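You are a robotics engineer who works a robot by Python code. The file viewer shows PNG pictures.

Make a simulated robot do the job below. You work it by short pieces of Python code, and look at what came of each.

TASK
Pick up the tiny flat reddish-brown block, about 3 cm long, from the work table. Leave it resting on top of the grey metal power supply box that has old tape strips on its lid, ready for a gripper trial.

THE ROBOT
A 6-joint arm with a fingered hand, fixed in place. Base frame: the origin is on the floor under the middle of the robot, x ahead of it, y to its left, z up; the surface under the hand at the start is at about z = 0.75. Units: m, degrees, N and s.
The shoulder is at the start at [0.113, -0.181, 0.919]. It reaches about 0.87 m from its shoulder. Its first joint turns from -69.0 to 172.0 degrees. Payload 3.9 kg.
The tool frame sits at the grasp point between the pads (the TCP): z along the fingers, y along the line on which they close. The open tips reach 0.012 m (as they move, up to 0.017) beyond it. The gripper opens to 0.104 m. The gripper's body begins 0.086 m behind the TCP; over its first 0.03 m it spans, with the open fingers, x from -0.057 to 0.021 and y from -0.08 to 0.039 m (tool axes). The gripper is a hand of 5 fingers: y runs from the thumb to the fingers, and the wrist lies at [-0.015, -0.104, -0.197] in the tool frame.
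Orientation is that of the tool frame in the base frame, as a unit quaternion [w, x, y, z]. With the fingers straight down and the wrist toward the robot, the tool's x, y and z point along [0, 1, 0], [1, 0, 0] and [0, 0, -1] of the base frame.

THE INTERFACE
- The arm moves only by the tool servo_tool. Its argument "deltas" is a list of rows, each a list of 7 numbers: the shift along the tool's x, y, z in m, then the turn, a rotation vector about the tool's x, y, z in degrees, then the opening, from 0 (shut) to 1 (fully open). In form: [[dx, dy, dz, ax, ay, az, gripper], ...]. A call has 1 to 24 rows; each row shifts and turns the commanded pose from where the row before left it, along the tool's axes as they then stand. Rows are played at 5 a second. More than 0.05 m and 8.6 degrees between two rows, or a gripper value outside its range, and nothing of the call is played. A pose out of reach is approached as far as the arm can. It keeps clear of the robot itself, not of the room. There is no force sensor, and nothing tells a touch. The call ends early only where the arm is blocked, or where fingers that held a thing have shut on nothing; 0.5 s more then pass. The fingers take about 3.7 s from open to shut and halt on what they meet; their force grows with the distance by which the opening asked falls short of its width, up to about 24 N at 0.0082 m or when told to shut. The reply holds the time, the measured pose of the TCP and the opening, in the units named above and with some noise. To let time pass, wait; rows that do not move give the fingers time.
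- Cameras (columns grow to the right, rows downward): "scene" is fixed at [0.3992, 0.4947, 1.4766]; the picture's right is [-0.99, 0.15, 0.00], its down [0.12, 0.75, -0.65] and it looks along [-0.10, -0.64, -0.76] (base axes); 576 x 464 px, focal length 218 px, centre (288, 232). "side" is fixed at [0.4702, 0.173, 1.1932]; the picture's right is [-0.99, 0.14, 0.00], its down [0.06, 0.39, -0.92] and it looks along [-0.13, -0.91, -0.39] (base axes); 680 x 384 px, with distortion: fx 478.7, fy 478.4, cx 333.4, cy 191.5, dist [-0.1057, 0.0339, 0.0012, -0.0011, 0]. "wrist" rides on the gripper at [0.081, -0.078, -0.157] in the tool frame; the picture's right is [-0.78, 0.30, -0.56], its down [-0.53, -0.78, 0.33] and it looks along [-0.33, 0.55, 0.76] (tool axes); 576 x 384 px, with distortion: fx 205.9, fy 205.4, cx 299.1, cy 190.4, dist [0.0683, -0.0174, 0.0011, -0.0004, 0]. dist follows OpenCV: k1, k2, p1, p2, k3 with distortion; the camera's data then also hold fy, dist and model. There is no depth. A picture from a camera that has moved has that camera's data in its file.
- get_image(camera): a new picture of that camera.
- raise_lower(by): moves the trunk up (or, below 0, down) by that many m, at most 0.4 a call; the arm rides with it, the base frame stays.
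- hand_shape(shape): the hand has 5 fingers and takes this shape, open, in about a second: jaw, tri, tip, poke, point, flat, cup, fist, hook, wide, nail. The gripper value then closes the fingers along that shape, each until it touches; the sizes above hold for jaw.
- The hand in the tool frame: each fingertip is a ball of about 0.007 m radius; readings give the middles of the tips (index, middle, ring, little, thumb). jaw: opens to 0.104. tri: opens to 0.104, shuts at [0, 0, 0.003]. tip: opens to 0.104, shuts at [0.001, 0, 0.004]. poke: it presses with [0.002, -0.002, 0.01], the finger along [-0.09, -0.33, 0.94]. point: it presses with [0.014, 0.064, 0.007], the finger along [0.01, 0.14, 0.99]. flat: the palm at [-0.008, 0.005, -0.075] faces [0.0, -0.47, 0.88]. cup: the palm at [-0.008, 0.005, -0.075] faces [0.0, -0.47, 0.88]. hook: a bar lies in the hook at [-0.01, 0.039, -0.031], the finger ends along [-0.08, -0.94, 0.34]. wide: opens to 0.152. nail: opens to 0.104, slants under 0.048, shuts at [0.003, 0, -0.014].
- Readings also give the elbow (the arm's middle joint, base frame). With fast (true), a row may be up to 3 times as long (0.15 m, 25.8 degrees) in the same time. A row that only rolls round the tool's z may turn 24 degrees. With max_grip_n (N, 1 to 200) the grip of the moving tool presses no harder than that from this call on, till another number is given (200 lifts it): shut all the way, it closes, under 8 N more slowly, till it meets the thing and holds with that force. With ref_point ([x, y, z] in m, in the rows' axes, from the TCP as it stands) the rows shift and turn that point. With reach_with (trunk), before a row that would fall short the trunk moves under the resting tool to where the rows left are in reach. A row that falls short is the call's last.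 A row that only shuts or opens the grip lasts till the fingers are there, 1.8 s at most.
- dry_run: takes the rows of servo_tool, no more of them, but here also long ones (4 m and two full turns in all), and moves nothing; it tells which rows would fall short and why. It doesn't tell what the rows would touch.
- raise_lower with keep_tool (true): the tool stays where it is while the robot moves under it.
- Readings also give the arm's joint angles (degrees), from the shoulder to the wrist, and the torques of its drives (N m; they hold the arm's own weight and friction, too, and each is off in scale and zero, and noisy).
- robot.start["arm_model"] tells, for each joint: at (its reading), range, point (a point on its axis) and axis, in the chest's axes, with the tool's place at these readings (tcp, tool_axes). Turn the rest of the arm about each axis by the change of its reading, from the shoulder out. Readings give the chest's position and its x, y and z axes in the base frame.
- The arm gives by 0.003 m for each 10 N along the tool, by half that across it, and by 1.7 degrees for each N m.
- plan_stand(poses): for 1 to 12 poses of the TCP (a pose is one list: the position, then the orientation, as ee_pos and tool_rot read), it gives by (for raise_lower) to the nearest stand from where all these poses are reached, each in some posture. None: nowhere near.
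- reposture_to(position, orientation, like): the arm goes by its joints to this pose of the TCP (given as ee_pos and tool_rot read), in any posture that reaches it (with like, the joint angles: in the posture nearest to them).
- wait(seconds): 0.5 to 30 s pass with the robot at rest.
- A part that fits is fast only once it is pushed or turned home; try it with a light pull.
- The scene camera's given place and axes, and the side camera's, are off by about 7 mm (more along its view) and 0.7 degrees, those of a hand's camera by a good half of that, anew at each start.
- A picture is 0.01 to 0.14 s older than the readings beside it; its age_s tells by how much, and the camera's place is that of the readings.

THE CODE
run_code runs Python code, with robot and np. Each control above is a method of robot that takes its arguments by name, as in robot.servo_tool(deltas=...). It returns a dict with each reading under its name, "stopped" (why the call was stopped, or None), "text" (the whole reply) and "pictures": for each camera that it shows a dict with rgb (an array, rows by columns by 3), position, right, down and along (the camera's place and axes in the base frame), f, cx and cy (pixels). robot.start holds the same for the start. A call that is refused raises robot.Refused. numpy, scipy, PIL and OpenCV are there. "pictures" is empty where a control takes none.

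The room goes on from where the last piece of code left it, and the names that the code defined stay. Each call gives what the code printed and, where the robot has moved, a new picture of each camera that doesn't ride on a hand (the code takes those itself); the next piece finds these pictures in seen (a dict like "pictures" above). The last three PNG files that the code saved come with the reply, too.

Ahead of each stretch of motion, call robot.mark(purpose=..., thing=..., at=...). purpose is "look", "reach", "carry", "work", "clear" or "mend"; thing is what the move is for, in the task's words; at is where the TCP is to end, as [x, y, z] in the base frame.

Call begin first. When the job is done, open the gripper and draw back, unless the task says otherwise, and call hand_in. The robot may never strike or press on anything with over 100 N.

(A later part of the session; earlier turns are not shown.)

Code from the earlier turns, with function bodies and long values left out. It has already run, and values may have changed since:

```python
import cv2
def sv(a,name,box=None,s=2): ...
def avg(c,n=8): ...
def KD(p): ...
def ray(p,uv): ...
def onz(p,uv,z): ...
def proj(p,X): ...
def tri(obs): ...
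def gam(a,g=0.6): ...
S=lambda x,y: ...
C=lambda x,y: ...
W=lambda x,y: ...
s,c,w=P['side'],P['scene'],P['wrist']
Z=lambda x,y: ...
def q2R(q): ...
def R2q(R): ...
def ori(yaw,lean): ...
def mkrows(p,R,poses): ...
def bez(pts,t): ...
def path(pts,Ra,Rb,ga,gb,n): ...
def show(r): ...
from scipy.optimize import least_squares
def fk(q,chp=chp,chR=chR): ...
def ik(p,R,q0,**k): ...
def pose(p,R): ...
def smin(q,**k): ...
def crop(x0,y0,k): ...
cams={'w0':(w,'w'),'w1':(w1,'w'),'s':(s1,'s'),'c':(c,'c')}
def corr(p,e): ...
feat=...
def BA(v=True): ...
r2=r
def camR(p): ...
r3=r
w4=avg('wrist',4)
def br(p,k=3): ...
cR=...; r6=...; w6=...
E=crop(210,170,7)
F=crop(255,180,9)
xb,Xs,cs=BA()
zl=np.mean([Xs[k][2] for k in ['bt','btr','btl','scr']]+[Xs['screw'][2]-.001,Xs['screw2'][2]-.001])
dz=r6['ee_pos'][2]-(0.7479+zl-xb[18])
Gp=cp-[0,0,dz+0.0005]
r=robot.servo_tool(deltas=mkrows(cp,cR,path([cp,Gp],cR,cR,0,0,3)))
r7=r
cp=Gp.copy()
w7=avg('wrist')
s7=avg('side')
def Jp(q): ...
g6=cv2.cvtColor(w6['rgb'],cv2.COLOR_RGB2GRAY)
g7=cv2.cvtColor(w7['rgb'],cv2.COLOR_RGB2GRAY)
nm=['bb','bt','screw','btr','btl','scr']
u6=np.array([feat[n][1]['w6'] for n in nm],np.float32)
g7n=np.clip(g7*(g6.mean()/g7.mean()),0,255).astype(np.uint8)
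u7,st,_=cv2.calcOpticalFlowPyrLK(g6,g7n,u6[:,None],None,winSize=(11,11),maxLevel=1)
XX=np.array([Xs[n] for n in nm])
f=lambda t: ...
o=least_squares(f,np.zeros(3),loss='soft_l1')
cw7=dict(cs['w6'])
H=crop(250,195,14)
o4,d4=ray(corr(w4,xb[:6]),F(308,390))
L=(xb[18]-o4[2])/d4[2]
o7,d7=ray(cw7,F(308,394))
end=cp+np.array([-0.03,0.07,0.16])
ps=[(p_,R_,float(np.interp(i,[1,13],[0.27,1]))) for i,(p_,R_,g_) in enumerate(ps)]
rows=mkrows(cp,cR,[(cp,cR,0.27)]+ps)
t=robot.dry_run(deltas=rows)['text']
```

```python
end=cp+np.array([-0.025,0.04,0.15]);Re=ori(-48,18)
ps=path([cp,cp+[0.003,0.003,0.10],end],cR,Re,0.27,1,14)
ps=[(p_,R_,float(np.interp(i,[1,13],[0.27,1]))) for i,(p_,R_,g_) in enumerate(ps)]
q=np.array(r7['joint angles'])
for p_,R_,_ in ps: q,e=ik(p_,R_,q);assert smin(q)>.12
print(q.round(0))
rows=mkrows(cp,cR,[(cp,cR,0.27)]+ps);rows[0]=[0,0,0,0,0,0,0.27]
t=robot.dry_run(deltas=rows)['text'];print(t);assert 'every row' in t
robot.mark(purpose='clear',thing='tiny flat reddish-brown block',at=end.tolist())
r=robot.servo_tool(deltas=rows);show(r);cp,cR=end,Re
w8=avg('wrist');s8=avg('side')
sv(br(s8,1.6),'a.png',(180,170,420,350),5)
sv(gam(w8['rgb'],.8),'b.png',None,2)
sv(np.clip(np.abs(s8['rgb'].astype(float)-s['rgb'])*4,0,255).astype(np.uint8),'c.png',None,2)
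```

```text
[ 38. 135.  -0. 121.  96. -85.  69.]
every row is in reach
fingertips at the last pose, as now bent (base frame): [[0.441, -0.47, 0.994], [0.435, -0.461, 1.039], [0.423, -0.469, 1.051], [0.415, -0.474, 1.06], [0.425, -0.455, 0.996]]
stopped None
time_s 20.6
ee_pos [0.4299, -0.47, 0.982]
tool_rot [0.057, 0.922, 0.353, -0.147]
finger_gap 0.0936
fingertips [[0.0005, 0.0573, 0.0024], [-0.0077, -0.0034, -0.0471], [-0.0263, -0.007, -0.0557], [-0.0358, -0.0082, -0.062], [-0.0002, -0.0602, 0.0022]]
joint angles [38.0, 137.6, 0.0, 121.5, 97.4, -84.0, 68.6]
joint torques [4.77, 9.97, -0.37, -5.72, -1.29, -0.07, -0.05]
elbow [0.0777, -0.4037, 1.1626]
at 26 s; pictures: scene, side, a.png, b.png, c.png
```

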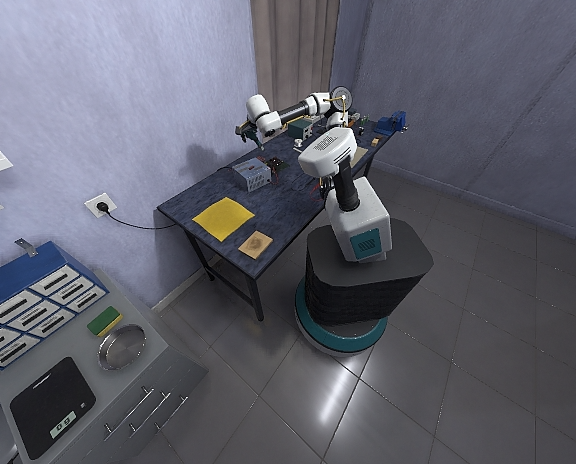

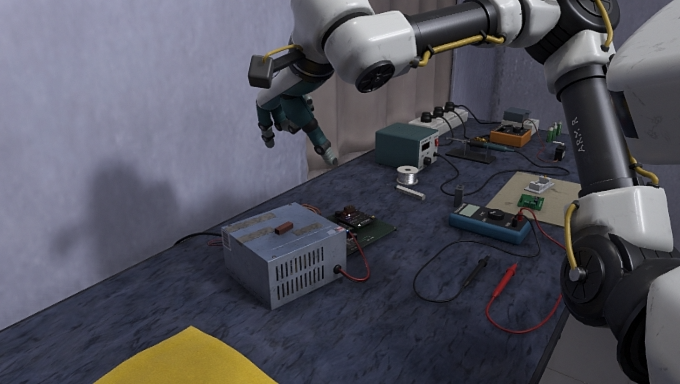

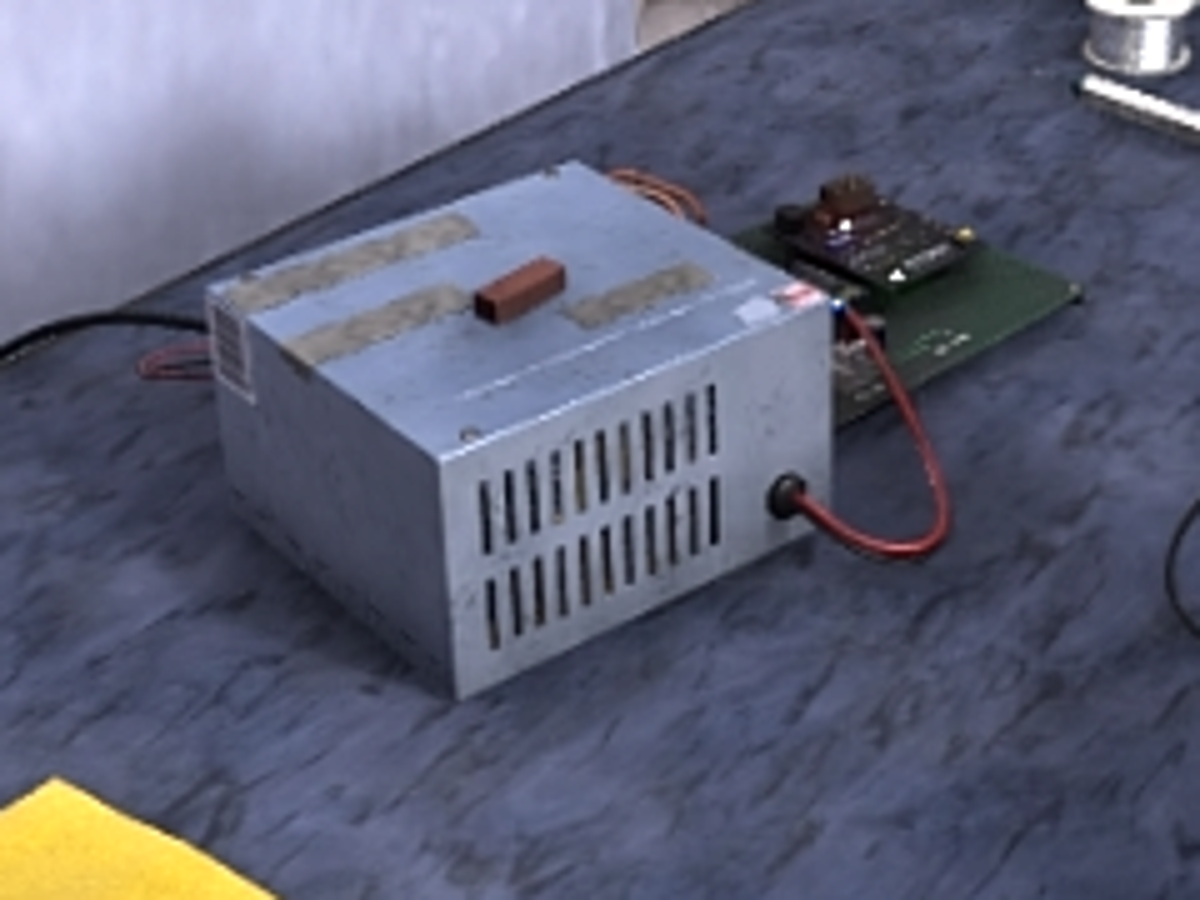

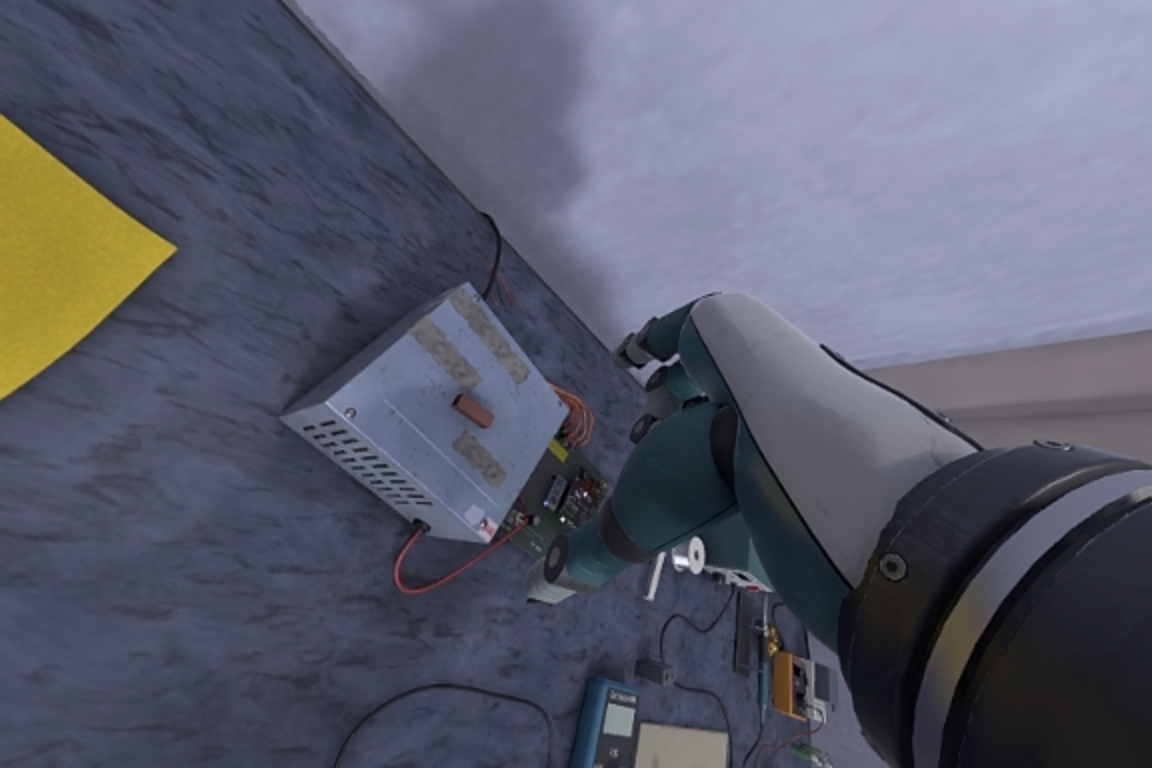

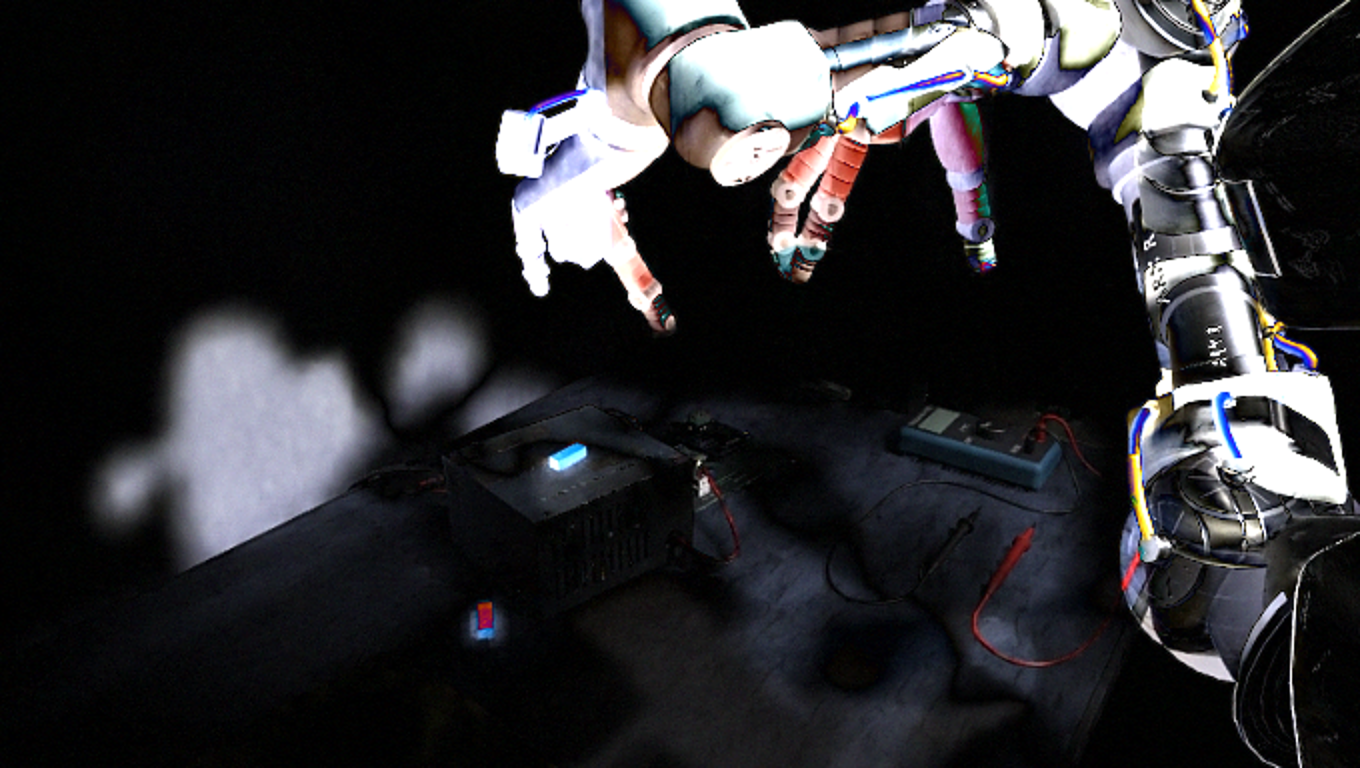

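Request:
hand_in()

```text
Handed in.
```

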